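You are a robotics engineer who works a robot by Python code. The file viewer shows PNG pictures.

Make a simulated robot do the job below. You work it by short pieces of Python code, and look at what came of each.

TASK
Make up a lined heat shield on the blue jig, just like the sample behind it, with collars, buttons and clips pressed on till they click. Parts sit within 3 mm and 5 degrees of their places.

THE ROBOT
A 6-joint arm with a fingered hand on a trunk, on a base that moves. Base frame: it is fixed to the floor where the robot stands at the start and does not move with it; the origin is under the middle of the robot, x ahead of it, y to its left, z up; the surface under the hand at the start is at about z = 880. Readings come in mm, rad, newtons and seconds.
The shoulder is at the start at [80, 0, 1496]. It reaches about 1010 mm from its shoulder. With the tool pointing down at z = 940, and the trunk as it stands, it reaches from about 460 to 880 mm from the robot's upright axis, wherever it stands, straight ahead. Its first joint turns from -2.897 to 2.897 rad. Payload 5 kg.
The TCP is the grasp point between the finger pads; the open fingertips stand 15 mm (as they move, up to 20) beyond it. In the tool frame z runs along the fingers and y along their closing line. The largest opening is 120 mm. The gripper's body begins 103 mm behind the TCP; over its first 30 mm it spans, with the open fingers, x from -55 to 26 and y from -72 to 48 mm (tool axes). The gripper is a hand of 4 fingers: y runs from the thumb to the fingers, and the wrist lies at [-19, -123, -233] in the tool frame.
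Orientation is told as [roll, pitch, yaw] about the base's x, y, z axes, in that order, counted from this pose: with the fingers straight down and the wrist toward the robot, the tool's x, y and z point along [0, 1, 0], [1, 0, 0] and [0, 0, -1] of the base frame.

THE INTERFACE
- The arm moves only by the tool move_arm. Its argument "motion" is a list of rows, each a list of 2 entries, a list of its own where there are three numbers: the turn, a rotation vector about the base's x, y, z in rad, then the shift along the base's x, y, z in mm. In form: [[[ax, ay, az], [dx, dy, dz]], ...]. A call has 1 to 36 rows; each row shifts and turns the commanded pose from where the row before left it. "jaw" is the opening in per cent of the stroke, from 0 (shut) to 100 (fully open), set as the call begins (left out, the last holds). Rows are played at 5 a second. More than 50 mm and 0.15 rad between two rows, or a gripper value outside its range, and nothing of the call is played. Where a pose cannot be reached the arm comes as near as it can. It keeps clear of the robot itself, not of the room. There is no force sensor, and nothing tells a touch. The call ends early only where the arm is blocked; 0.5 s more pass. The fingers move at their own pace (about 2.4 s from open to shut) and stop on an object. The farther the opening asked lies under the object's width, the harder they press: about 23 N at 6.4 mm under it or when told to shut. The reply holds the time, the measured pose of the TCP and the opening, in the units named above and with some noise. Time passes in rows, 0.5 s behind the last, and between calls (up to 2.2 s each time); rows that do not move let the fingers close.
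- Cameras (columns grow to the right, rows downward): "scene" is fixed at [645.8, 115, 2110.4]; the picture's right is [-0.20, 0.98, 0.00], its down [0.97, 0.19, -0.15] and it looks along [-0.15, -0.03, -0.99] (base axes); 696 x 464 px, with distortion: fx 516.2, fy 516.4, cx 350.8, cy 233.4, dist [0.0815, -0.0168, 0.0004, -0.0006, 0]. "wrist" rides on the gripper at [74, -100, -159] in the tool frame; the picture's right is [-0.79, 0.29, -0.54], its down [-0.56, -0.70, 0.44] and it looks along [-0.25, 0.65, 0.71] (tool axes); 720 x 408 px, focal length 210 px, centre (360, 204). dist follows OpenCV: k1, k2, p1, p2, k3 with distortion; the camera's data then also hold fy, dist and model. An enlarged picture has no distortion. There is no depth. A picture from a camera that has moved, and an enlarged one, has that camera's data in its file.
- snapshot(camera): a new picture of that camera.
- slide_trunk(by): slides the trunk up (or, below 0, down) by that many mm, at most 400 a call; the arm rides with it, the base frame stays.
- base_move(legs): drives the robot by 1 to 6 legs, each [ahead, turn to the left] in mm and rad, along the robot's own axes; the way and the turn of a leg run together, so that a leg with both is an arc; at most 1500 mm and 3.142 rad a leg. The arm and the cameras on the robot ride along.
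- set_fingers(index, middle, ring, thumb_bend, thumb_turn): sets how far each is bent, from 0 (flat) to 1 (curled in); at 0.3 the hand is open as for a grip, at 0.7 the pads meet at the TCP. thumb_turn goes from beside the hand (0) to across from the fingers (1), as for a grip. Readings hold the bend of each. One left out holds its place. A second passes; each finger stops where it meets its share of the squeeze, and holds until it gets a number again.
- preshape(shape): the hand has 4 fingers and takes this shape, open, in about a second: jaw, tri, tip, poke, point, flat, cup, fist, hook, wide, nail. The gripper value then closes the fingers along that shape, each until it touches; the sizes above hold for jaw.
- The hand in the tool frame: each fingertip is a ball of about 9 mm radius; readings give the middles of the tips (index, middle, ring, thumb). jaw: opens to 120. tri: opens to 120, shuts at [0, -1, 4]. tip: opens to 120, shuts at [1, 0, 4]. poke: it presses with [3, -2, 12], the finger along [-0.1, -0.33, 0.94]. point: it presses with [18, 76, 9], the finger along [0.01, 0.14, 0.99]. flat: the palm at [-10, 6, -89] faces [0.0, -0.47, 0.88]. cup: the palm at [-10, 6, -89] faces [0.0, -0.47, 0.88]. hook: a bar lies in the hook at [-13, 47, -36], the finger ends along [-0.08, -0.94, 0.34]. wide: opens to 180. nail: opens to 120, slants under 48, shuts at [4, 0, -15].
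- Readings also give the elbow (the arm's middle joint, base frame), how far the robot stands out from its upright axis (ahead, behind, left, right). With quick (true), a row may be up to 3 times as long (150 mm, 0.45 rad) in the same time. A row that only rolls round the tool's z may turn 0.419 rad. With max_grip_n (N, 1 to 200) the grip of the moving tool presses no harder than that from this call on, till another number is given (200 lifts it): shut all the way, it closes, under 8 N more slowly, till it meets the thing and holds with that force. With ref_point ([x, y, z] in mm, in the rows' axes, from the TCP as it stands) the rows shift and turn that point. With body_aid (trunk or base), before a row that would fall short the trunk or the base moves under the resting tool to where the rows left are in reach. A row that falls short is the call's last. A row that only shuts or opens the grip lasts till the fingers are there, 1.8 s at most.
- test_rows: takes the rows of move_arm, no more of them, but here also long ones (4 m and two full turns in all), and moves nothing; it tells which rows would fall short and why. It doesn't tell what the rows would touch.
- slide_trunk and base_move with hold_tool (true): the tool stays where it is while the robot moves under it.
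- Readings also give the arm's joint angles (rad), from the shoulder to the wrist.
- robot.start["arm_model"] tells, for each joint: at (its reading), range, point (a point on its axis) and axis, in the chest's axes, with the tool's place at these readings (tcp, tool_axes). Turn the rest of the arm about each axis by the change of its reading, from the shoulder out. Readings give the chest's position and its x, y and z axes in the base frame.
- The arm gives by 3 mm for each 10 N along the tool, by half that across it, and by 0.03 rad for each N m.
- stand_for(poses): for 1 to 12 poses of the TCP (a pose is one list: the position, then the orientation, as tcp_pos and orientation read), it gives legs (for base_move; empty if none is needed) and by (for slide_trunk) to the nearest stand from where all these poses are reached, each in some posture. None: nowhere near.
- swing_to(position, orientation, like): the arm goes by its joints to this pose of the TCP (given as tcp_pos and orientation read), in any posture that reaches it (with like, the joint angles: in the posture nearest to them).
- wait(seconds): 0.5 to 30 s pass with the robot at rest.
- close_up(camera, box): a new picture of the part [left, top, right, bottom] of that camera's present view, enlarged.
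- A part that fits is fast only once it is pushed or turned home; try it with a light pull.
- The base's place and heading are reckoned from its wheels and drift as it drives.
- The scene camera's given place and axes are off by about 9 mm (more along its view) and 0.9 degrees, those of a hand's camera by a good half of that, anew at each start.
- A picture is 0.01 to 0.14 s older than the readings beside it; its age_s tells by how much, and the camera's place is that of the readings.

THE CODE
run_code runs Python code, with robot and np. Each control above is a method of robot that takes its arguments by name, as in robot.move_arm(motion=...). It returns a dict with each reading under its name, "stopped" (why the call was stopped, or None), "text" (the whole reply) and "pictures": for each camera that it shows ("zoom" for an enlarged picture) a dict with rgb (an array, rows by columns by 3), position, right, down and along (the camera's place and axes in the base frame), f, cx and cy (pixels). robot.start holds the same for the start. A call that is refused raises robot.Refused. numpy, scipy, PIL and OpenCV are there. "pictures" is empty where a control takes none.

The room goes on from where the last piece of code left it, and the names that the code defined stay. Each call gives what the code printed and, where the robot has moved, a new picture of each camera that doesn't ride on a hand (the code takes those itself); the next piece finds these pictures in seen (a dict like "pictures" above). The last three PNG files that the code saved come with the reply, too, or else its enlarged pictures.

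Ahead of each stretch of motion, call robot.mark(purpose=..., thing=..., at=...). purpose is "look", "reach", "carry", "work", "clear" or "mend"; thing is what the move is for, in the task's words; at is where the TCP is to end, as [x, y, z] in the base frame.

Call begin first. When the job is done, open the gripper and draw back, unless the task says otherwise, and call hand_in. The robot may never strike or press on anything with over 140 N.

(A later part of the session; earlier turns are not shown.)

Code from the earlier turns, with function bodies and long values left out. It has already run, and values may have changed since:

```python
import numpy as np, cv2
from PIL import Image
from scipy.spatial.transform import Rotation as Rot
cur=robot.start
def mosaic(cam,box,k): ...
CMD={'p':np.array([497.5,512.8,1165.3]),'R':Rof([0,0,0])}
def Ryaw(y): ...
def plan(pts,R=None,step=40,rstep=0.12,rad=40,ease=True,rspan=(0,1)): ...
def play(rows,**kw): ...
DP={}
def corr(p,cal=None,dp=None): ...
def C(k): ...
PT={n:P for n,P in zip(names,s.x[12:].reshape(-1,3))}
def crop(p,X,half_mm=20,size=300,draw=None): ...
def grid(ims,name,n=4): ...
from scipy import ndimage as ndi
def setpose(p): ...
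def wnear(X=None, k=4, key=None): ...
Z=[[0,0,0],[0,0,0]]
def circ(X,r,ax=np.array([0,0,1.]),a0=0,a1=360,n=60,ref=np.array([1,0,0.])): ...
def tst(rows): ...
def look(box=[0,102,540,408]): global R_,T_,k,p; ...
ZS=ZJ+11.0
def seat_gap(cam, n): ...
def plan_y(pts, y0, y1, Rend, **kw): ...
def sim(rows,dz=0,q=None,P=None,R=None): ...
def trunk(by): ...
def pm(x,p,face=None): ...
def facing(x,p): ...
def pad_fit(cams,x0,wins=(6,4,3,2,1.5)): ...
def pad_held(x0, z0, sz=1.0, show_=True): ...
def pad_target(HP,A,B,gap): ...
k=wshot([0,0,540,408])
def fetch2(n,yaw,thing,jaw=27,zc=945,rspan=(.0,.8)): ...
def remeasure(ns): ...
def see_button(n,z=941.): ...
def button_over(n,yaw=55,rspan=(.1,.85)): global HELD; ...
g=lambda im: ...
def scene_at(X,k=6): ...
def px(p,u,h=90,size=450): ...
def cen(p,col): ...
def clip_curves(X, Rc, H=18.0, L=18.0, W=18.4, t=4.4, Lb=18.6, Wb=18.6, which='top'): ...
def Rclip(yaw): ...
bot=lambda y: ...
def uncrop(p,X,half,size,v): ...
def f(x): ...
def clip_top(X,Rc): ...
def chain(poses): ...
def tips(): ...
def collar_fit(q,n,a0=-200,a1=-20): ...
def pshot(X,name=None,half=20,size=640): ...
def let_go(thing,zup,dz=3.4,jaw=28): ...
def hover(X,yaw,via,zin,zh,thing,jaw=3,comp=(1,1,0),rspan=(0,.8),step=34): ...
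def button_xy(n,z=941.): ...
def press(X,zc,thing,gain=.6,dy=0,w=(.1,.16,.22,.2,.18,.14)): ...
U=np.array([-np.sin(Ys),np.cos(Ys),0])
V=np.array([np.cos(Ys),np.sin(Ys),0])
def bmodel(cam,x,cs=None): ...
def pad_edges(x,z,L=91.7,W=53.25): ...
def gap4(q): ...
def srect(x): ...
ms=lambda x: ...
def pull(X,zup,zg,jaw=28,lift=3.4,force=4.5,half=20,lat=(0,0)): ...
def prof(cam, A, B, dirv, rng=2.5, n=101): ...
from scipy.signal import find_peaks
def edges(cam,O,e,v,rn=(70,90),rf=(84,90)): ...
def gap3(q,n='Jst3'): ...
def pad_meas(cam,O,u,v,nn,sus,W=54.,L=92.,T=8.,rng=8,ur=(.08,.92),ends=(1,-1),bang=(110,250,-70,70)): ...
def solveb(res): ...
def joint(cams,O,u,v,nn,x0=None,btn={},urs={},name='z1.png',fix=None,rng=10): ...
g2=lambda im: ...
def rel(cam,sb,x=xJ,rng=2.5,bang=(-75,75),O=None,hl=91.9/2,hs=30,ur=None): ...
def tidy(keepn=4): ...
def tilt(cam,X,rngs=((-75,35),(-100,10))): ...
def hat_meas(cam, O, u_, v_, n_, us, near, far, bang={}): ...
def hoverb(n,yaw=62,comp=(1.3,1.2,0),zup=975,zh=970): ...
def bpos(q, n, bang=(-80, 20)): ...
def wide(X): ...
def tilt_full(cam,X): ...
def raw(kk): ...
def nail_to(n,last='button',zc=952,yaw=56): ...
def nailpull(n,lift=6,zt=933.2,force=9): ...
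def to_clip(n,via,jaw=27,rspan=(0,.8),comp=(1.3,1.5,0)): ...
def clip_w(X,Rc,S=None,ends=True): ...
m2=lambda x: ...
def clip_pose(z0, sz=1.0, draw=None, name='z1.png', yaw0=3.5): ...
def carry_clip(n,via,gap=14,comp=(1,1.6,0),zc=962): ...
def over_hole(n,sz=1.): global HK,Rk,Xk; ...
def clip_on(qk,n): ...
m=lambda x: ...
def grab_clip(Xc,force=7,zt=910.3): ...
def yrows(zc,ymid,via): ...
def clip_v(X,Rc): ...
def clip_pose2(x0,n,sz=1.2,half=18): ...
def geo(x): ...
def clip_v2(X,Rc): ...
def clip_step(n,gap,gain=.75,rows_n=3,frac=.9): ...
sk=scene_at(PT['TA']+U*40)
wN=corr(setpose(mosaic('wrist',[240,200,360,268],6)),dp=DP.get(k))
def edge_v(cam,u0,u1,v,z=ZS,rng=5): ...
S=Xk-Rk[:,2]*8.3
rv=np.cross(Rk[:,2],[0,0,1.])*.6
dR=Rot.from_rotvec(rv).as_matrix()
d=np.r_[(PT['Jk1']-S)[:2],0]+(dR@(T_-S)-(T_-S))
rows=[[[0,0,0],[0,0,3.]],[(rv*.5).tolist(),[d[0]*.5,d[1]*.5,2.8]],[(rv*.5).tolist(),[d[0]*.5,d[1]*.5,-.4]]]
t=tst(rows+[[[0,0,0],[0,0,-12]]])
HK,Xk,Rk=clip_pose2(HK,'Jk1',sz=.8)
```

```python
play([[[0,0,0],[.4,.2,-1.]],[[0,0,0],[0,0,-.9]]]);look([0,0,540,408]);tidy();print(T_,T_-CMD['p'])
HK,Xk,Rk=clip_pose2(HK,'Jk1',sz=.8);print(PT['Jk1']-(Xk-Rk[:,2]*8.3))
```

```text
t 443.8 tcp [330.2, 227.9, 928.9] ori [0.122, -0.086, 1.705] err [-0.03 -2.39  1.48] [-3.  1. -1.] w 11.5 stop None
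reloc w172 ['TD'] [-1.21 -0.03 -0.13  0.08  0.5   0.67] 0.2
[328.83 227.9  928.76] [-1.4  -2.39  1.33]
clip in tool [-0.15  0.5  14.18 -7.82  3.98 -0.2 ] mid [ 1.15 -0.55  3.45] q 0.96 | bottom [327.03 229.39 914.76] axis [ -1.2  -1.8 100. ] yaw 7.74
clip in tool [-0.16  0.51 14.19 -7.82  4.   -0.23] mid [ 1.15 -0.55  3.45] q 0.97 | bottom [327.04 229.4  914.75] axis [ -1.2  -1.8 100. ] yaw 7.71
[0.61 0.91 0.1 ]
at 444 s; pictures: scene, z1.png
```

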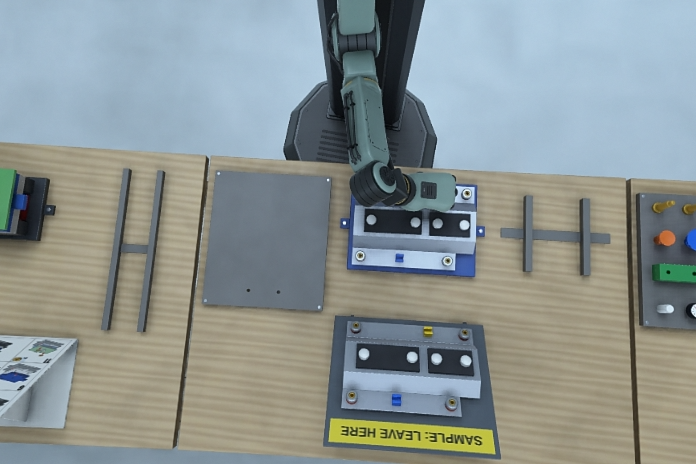

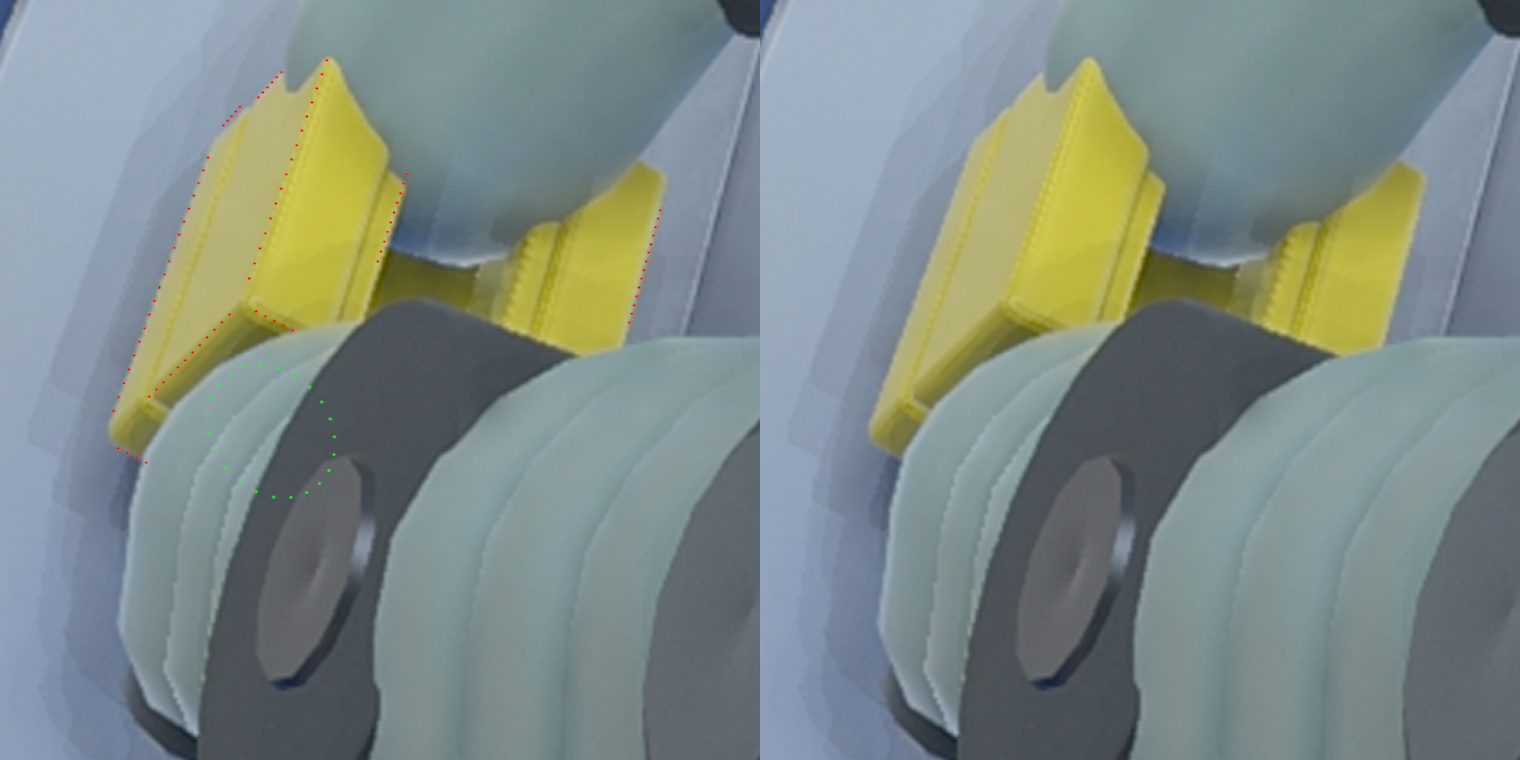

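```python
play([[[0,0,0],[.4,.55,-.3]],[[0,0,0],[0,0,-1.2]],[[0,0,0],[0,0,-1.5]]]);look([0,0,540,408]);tidy();print(T_,T_-CMD['p'])
HK,Xk,Rk=clip_pose2(HK,'Jk1',sz=.8);print(PT['Jk1']-(Xk-Rk[:,2]*(Xk[2]-ZS)))
```

```text
t 444.7 tcp [329.5, 229.6, 925.8] ori [0.124, -0.083, 1.71] err [-1.13 -1.24  1.38] [-6.  3.  4.] w 11.5 stop None
reloc w173 ['TD'] [ 0.03 -0.88 -0.53 -0.48  0.04 -0.53] 0.2
[329.59 228.63 925.21] [-1.04 -2.21  0.79]
clip in tool [-0.36  0.52 14.21 -8.35  4.22  0.17] mid [ 0.8  -0.85  3.3 ] q 0.99 | bottom [327.97 230.1  911.16] axis [ -2.   -1.2 100. ] yaw 8.33
clip in tool [-0.37  0.52 14.22 -8.38  4.2   0.15] mid [ 0.8  -0.85  3.3 ] q 0.99 | bottom [327.98 230.11 911.15] axis [ -2.1  -1.3 100. ] yaw 8.31
[-0.31  0.3  -0.  ]
at 445 s; pictures: scene, z1.png
```

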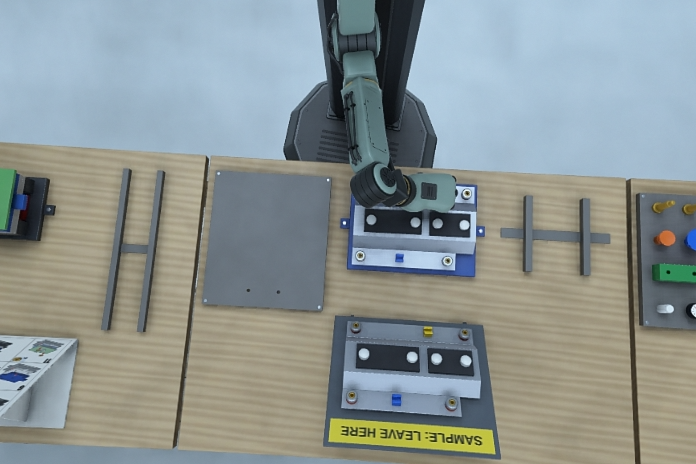

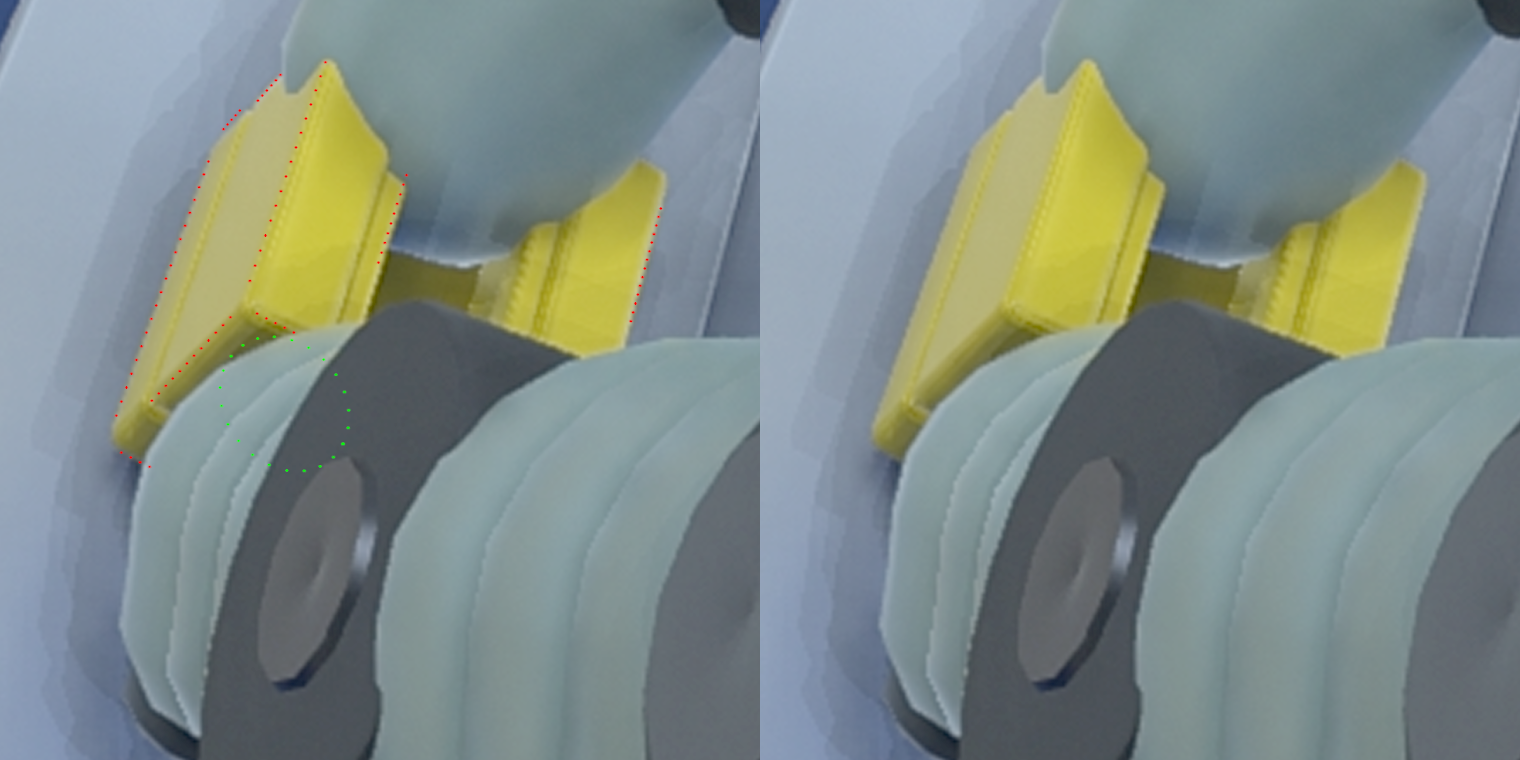

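```python
robot.mark(purpose='carry',thing='clip',at=[329.,229.,923.5])
play([[[0,0,0],[0,0,-1.]]]*2)
R=Ryaw(94);P=PT['Jk1']-R@[1.0,-.9,0]+[1.1,2.1,0];P[2]=924.6
robot.mark(purpose='reach',thing='clip',at=[P[0],P[1],925.])
rv=Rot.from_matrix(R@CMD['R'].T).as_rotvec();d=P-CMD['p']
rows=[Z,Z]+[[(rv*w).tolist(),(d*w).tolist()] for w in(.25,.3,.3,.15)];assert tst(rows)=='OK'
play(rows,jaw=24,max_grip_n=200);print(cur['fingertips'][0],cur['fingertips'][3])
look([0,0,540,408]);tidy();print(T_,T_-CMD['p']);a,b=tips();print('mid',(a+b)/2-PT['Jk1'])
qk=wnear(key=k,X=PT['Jk1']+[0,0,8],k=6);grid([clip_on(qk,'Jk1')],'z1.png',1)
```

```text
t 445.3 tcp [330.7, 227.7, 923.8] ori [0.123, -0.085, 1.709] err [ 0.07 -3.14  1.38] [-4.  2.  3.] w 11.5 stop None
t 447.4 tcp [330.1, 231.8, 925.5] ori [0.005, 0.0, 1.644] err [ 0.32 -1.72  0.9 ] [-0.  5.  3.] w 30.4 stop None
[1.4, 24.0, 4.7] [-0.7, -25.8, 3.4]
reloc w174 ['TD'] [-0.34  0.03 -0.14  0.15  0.22  0.44] 0.1
[329.67 231.88 925.36] [-0.11 -1.64  0.76]
mid [ 1.62  0.5  14.76]
Jk1 offset [0.2  0.59] gap 2.86 yaw 6.28 tilt [-0.66 -0.96] 1.0
at 447 s; pictures: scene, z1.png
```

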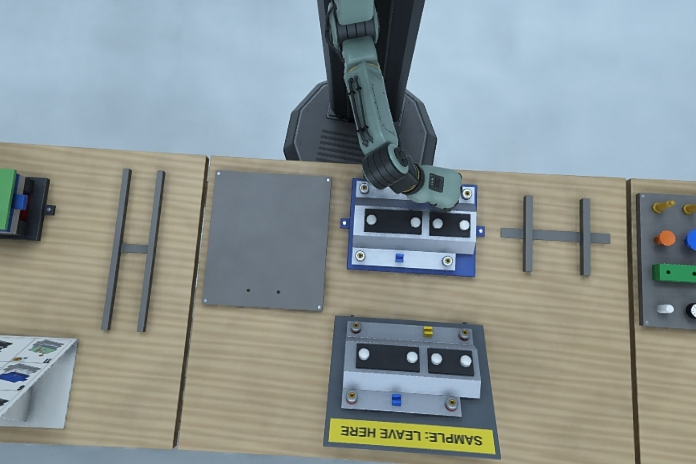

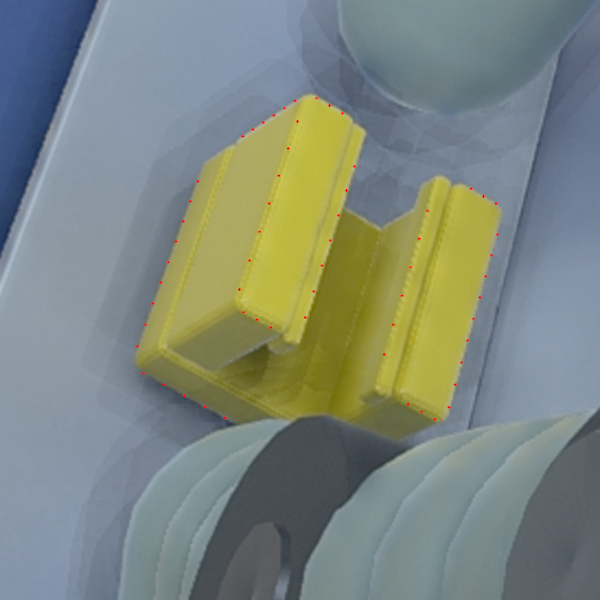

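```python
c=CMD['p'];robot.mark(purpose='work',thing='clip',at=[c[0],c[1],924.])
play([[[0,0,0],[-.9,.3,1.8]]])
play([Z,Z,Z],jaw=0,max_grip_n=7)
if cur['width']>17: play([Z,Z],jaw=0,max_grip_n=7)
print(cur['fingertips'][0],cur['fingertips'][3]);look([0,0,540,408]);tidy();print(T_,T_-CMD['p'])
HK,Xk,Rk=clip_pose(T_[2]-909.4,sz=1.)
```

```text
t 447.8 tcp [329.2, 233.7, 928.4] ori [0.005, 0.0, 1.644] err [ 0.32 -0.12  2.  ] [-0.  5.  3.] w 30.4 stop None
t 449.5 tcp [329.5, 233.6, 928.4] ori [0.005, 0.0, 1.644] err [ 0.62 -0.22  2.  ] [-0.  5.  3.] w 11.3 stop None
[2.0, 14.3, 5.5] [0.0, -16.8, 2.7]
reloc w175 ['TD'] [-0.74 -0.91 -0.93  0.05  0.31  0.39] 0.1
[328.67 232.72 927.45] [-0.21 -1.1   1.05]
clip in tool [ 0.6  -1.25 18.   -3.2   1.7   3.96] mid [ 1.   -1.25  4.1 ] q 0.89 | bottom [328.07 231.42 909.46] axis [-5.3  2.4 99.8] yaw 8.14
at 450 s; pictures: scene, z1.png
```

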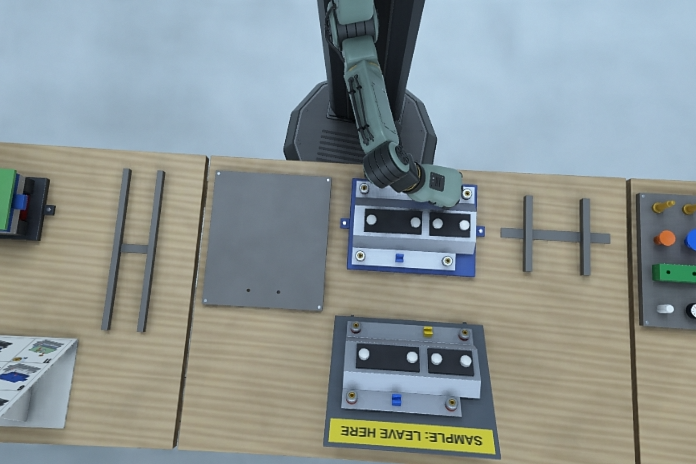

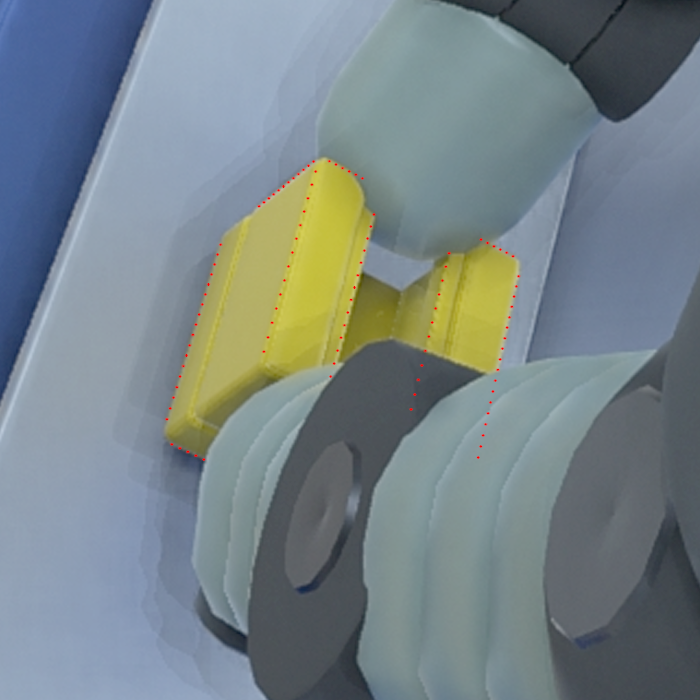

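```python
play([[[0,0,0],[.7,-.7,0]],[[0,0,0],[0,0,-1.5]],[[0,0,0],[0,0,-2]],[[0,0,0],[0,0,-2]],[[0,0,0],[0,0,-2]],[[0,0,0],[0,0,-1.5]]],jaw=0,max_grip_n=13)
print(cur['fingertips'][0],cur['fingertips'][3]);look([0,0,540,408]);tidy();print(T_,T_-CMD['p'])
HK[2]=T_[2]-907.2;HK,Xk,Rk=clip_pose2(HK,'Jk1',sz=1.5)
```

```text
t 451.2 tcp [330.3, 231.3, 922.7] ori [-0.001, -0.005, 1.644] err [ 0.72 -1.82  5.3 ] [ 5. -1.  3.] w 11.4 stop None
[3.6, 10.1, 4.4] [-0.5, -14.9, 3.1]
reloc w176 [] [-0.06 -0.03 -0.34  0.    0.    0.  ] None
[330.24 231.27 922.36] [ 0.66 -1.85  4.96]
clip in tool [ 1.7  -0.46 14.57 -1.43  0.79  4.12] mid [ 1.55 -2.4   3.75] q 0.97 | bottom [328.58 230.76 907.78] axis [ -2.7   0.6 100. ] yaw 8.3
clip in tool [ 1.71 -0.48 14.54 -1.46  0.84  4.18] mid [ 1.55 -2.4   3.75] q 0.97 | bottom [328.58 230.74 907.81] axis [ -2.7   0.7 100. ] yaw 8.36
at 451 s; pictures: scene, z1.png
```

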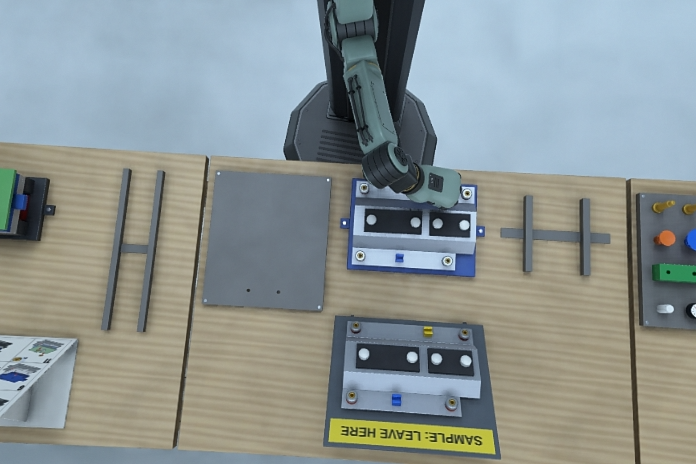

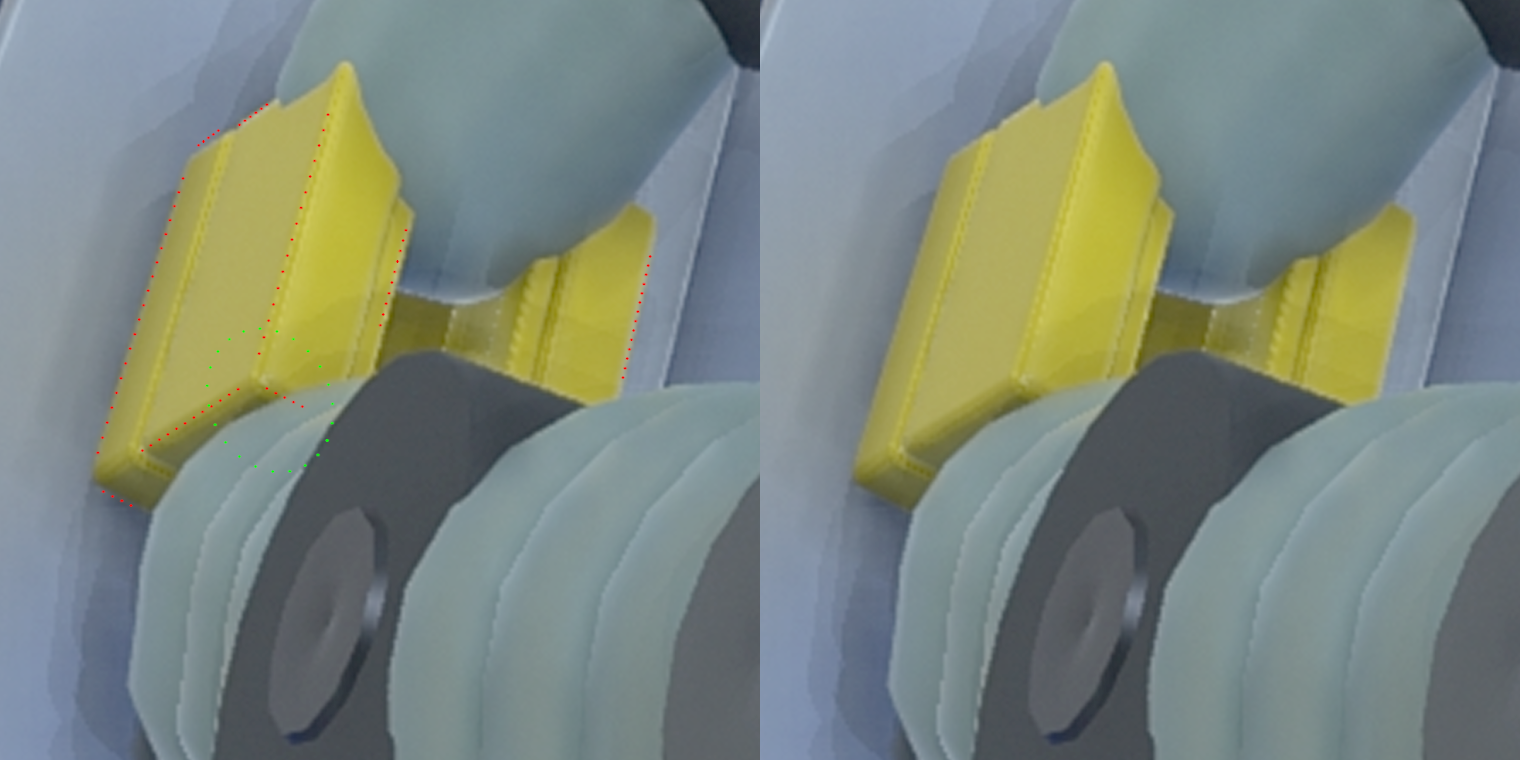

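```python
s1=scene_at(PT['TA']);wA=wide(PT['Jk1'])
play([[[0,0,0],[0,0,d]] for d in(3,2.5,1.8,1.2)],jaw=0,max_grip_n=7)
print(cur['fingertips'][0],cur['fingertips'][3]);look([0,0,540,408]);tidy();print(T_,T_-CMD['p'])
HK,Xk,Rk=clip_pose2(HK,'Jk1',sz=1.5)
s2=scene_at(PT['TA']);wB=wide(PT['Jk1'])
grid([g(crop(wA,PT['Jk1']-V*10,42,600)),g(crop(wB,PT['Jk1']-V*10,42,600)),crop(s1,PT['TA'],30,600),crop(s2,PT['TA'],30,600)],'z2.png',2)
```

```text
t 452.5 tcp [329.1, 230.8, 924.9] ori [0.004, 0.0, 1.644] err [-0.48 -2.32 -1.  ] [-0.  4.  3.] w 9.0 stop None
[1.4, 11.5, 4.9] [-0.5, -14.9, 3.1]
reloc w177 ['TD'] [-0.04 -0.13  0.23 -0.01  0.33  0.33] 0.1
[328.98 230.7  925.11] [-0.61 -2.42 -0.79]
clip in tool [ 1.01 -0.01 15.9  -1.42  0.69  3.99] mid [ 0.45 -1.7   4.  ] q 0.97 | bottom [327.9  230.61 909.22] axis [ -2.2   1.  100. ] yaw 8.2
clip in tool [ 1.    0.05 15.93 -1.42  0.57  4.01] mid [ 0.45 -1.7   4.  ] q 0.96 | bottom [327.91 230.67 909.19] axis [ -2.1   0.7 100. ] yaw 8.21
at 452 s; pictures: scene, z1.png, z2.png
```

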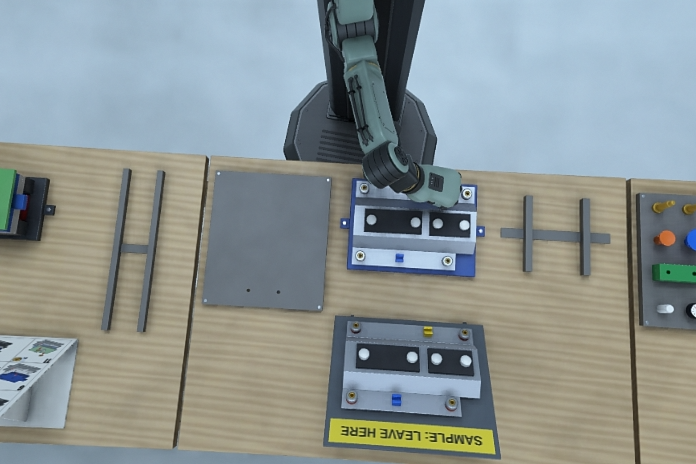

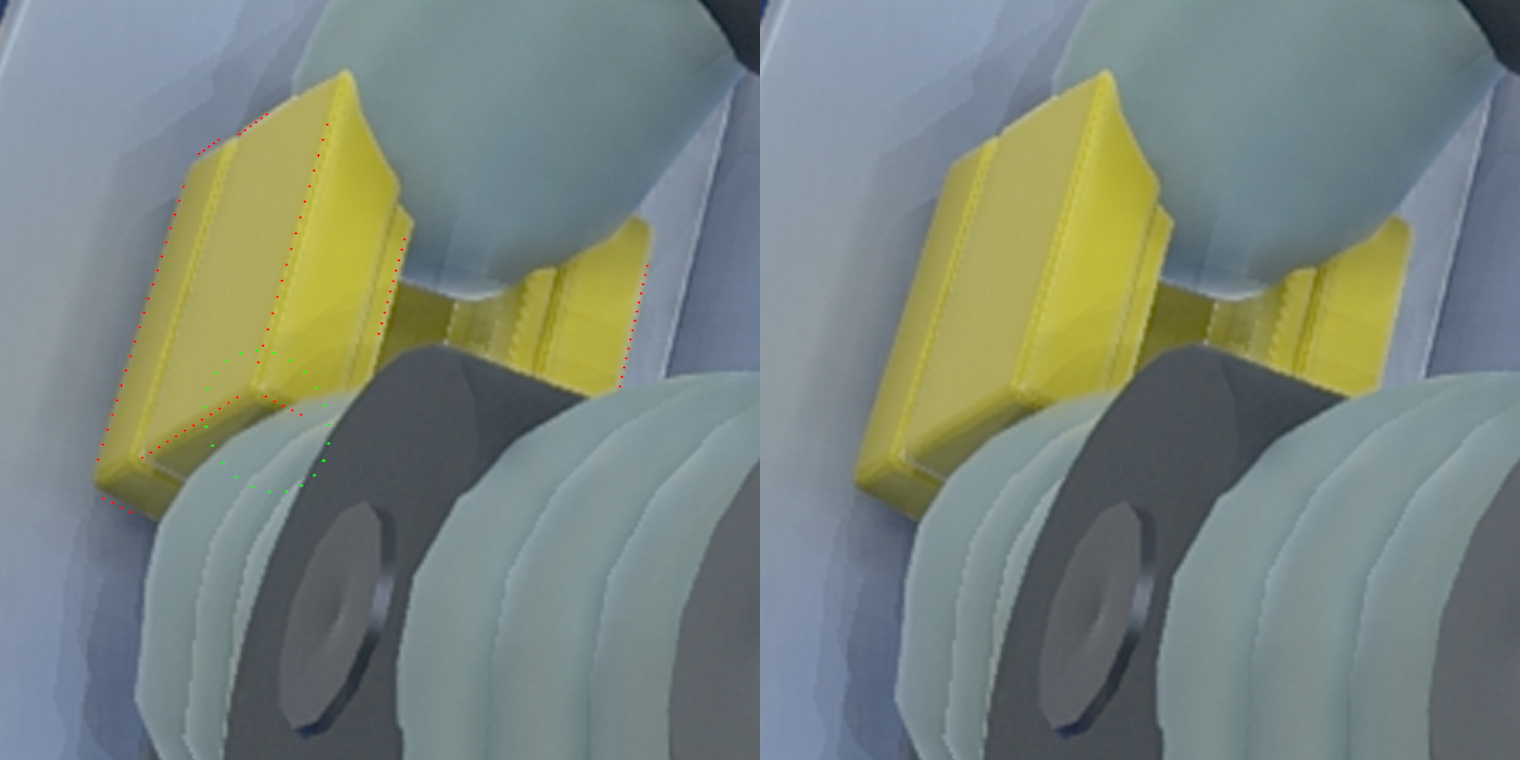

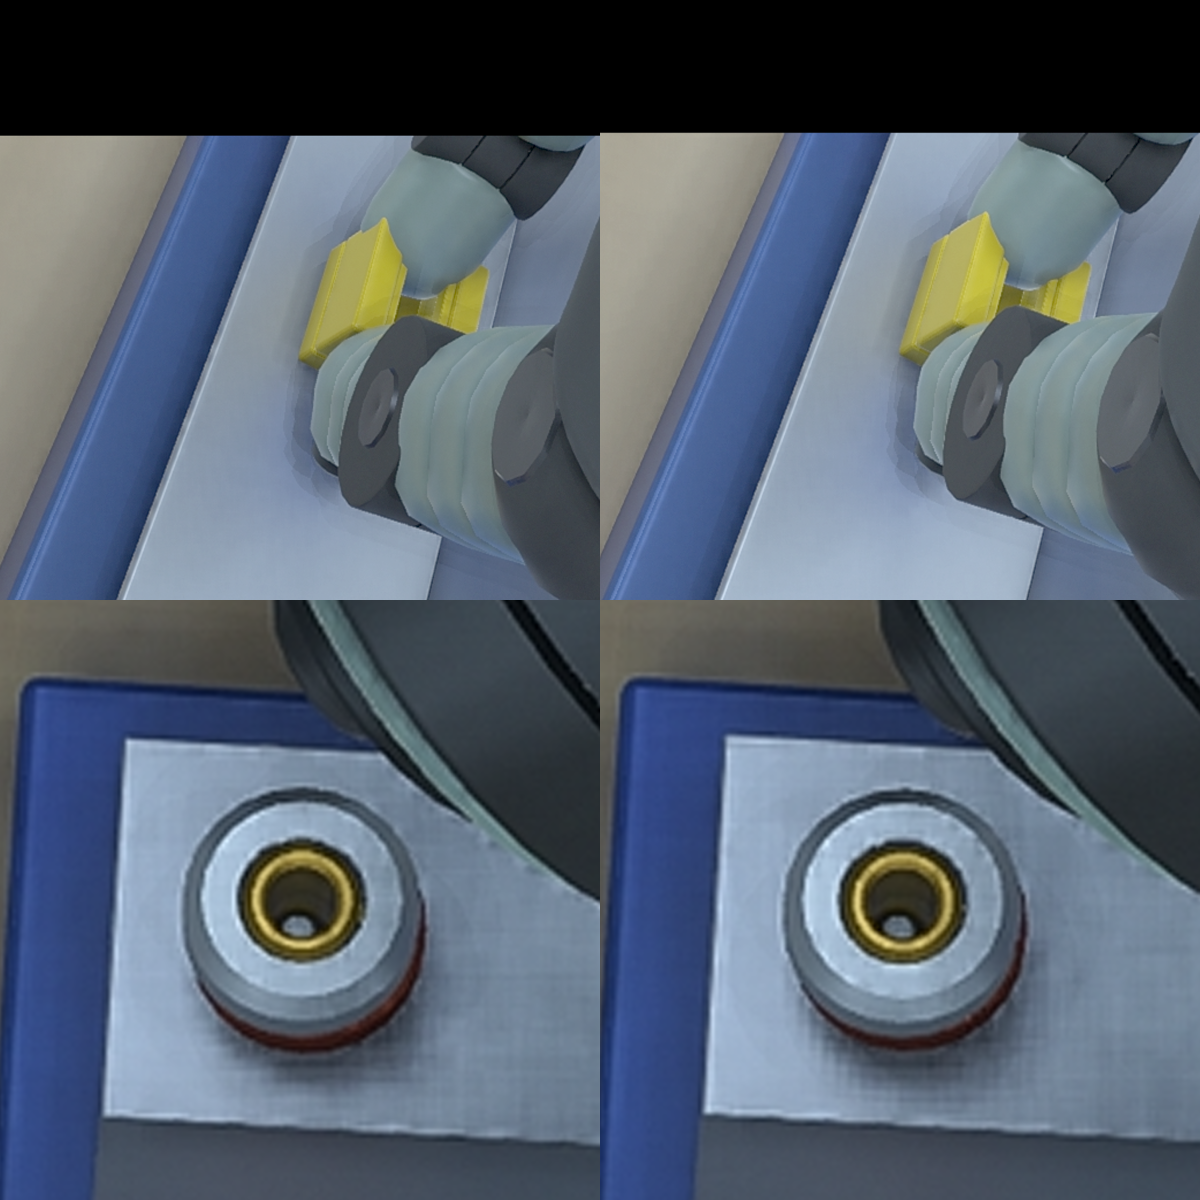

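```python
def clip_rel(w):
    e=edge_v(w,-15,15,-20,rng=3);O=np.r_[PT['Jk1'][:2],ZS]
    t,b=prof(w,O+U*-5+V*-9,O+U*7+V*-9,V,4,161);a=w['rgb'].astype(np.float32);yl=dict(w);yl['rgb']=np.repeat((a[...,0]-a[...,2])[...,None],3,2)
    t,b=prof(yl,O+U*-3+V*-9,O+U*7+V*-9,V,4,161);gd=ndi.gaussian_filter1d(b,2,order=1)
    t2,b2=prof(w,O+U*-45+V*-30,O+U*-5+V*-30,V,12,241)
    print('flange edge',e,'clip near edge',round(-9+t[np.argmax(gd)],2))
    yl['rgb']=np.repeat((a[...,2]-a[...,0])[...,None],3,2);t2,b2=prof(yl,O+U*-15+V*-32,O+U*15+V*-32,V,8,241);print('  jig edge',round(-32+t2[np.argmax(ndi.gaussian_filter1d(b2,2,order=1))],2))
clip_rel(wA);clip_rel(wB)
```

```text
flange edge [(-20.09, -15), (-19.73, 170), (-19.04, 96), (-18.71, -68)] clip near edge -7.8
  jig edge -31.87
flange edge [(-20.24, -19), (-19.91, 189), (-19.19, 102), (-18.89, -79)] clip near edge -7.9
  jig edge -32.33
at 452 s; pictures: none, as the robot has not moved
```

```python
play([[[0,0,0],[0,0,1.]]]*2);print(cur['fingertips'][0],cur['fingertips'][3]);look([0,0,540,408]);tidy();print(T_,T_-CMD['p'])
wC=wide(PT['Jk1']);clip_rel(wC);s3=scene_at(PT['TA'])
grid([g(crop(wA,PT['Jk1']-V*10,42,600)),g(crop(wC,PT['Jk1']-V*10,42,600)),crop(s1,PT['TA'],30,600),crop(s3,PT['TA'],30,600)],'z2.png',2)
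```

```text
t 453.3 tcp [329.5, 231.3, 927.3] ori [0.006, 0.0, 1.644] err [-0.08 -1.82 -0.6 ] [-0.  6.  3.] w 8.7 stop None
[2.9, 11.4, 4.9] [-0.5, -14.9, 3.1]
reloc w178 ['TD'] [-0.25 -0.53  0.29 -0.48  0.16 -0.49] 0.2
[329.27 230.66 927.52] [-0.31 -2.46 -0.38]
flange edge [(-19.7, -16), (-19.37, 190), (-19.07, -19), (-18.65, 97), (-18.32, -76)] clip near edge -7.2
  jig edge -32.4
at 453 s; pictures: scene, z2.png
```

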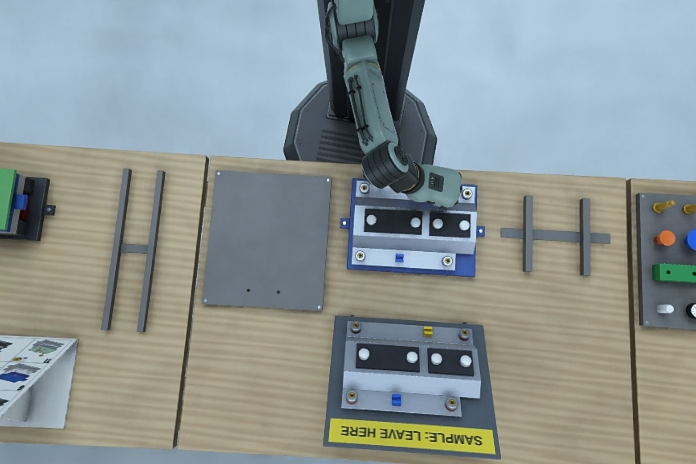

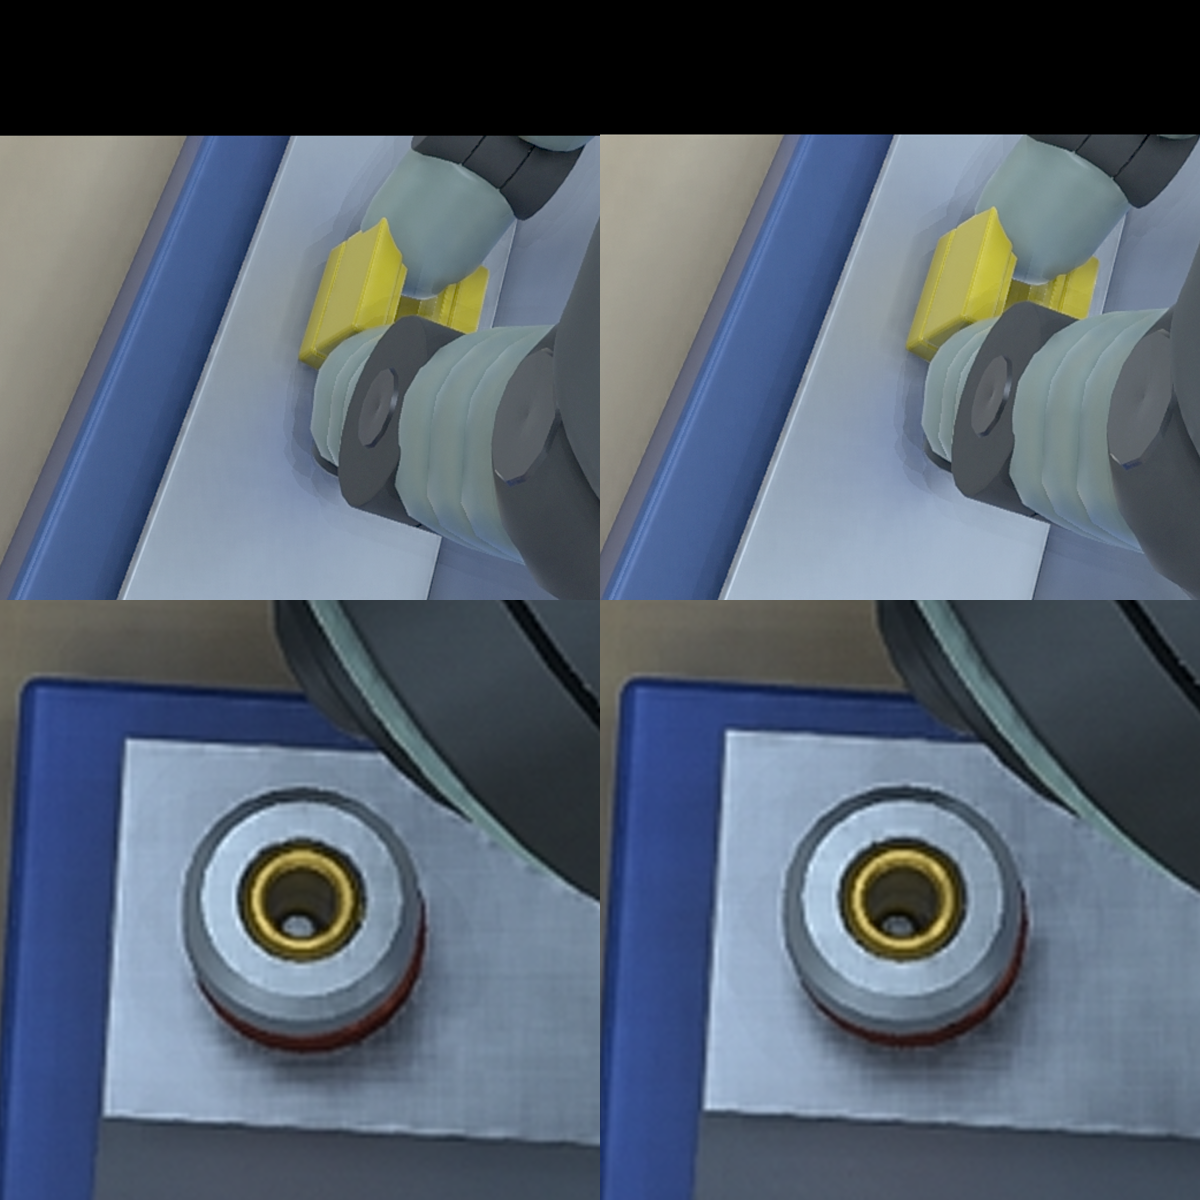

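```python
robot.mark(purpose='clear',thing='clip',at=[400.,430.,1060.])
play([[[0,0,0],[.25,-.3,-2.2]]]*2)
play([Z,Z],jaw=27,max_grip_n=200)
look([0,0,540,408]);tidy();qk=wnear(key=k,X=PT['Jk1']+[0,0,8],k=6);i1=clip_on(qk,'Jk1')
c=CMD['p'].copy()
rows=plan([(c[0],c[1],975),(345,300,1020),(400,430,1060)],Ryaw(70),rad=30,step=36,rspan=(.2,1));t=tst(rows);print(t)
grid([i1],'z1.png',1)
```

```text
t 454.1 tcp [328.5, 228.9, 923.8] ori [0.004, -0.001, 1.644] err [-1.58 -3.62  0.3 ] [1. 4. 3.] w 10.6 stop None
t 455.3 tcp [328.7, 229.1, 924.1] ori [0.004, -0.001, 1.644] err [-1.38 -3.42  0.6 ] [1. 4. 3.] w 33.5 stop None
reloc w179 [] [-0.09  0.31  0.33  0.    0.    0.  ] None
Jk1 offset [ 0.04 -0.12] gap 0.83 yaw 8.42 tilt [ 0.05 -0.22] 0.9426229508196722
OK
at 455 s; pictures: scene, z1.png
```

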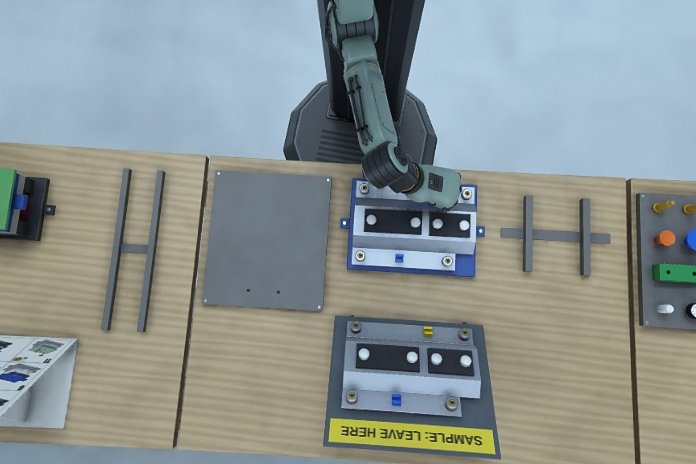

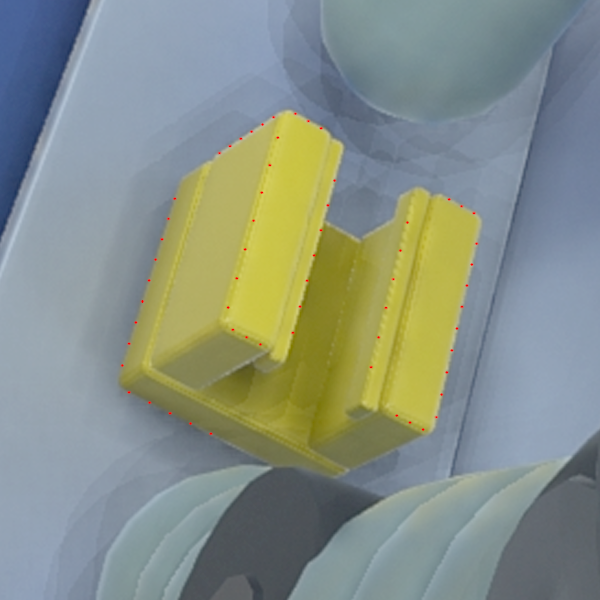

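```python
play(rows,jaw=45)
FIN=corr(mosaic('scene',[315,170,500,450],4))
Image.fromarray(g(FIN['rgb'])).save('z1.png');print(FIN['rgb'].shape)
Image.fromarray(g(mosaic('wrist',[120,100,600,408],3)['rgb'])).save('z2.png')
```

```text
t 458.0 tcp [400.1, 428.3, 1062.2] ori [0.005, 0.004, 1.221] err [ 0.1 -1.7  2.2] [-2.  6. -1.] w 52.8 stop None
(1153, 1354, 3)
at 458 s; pictures: scene, z1.png, z2.png
```

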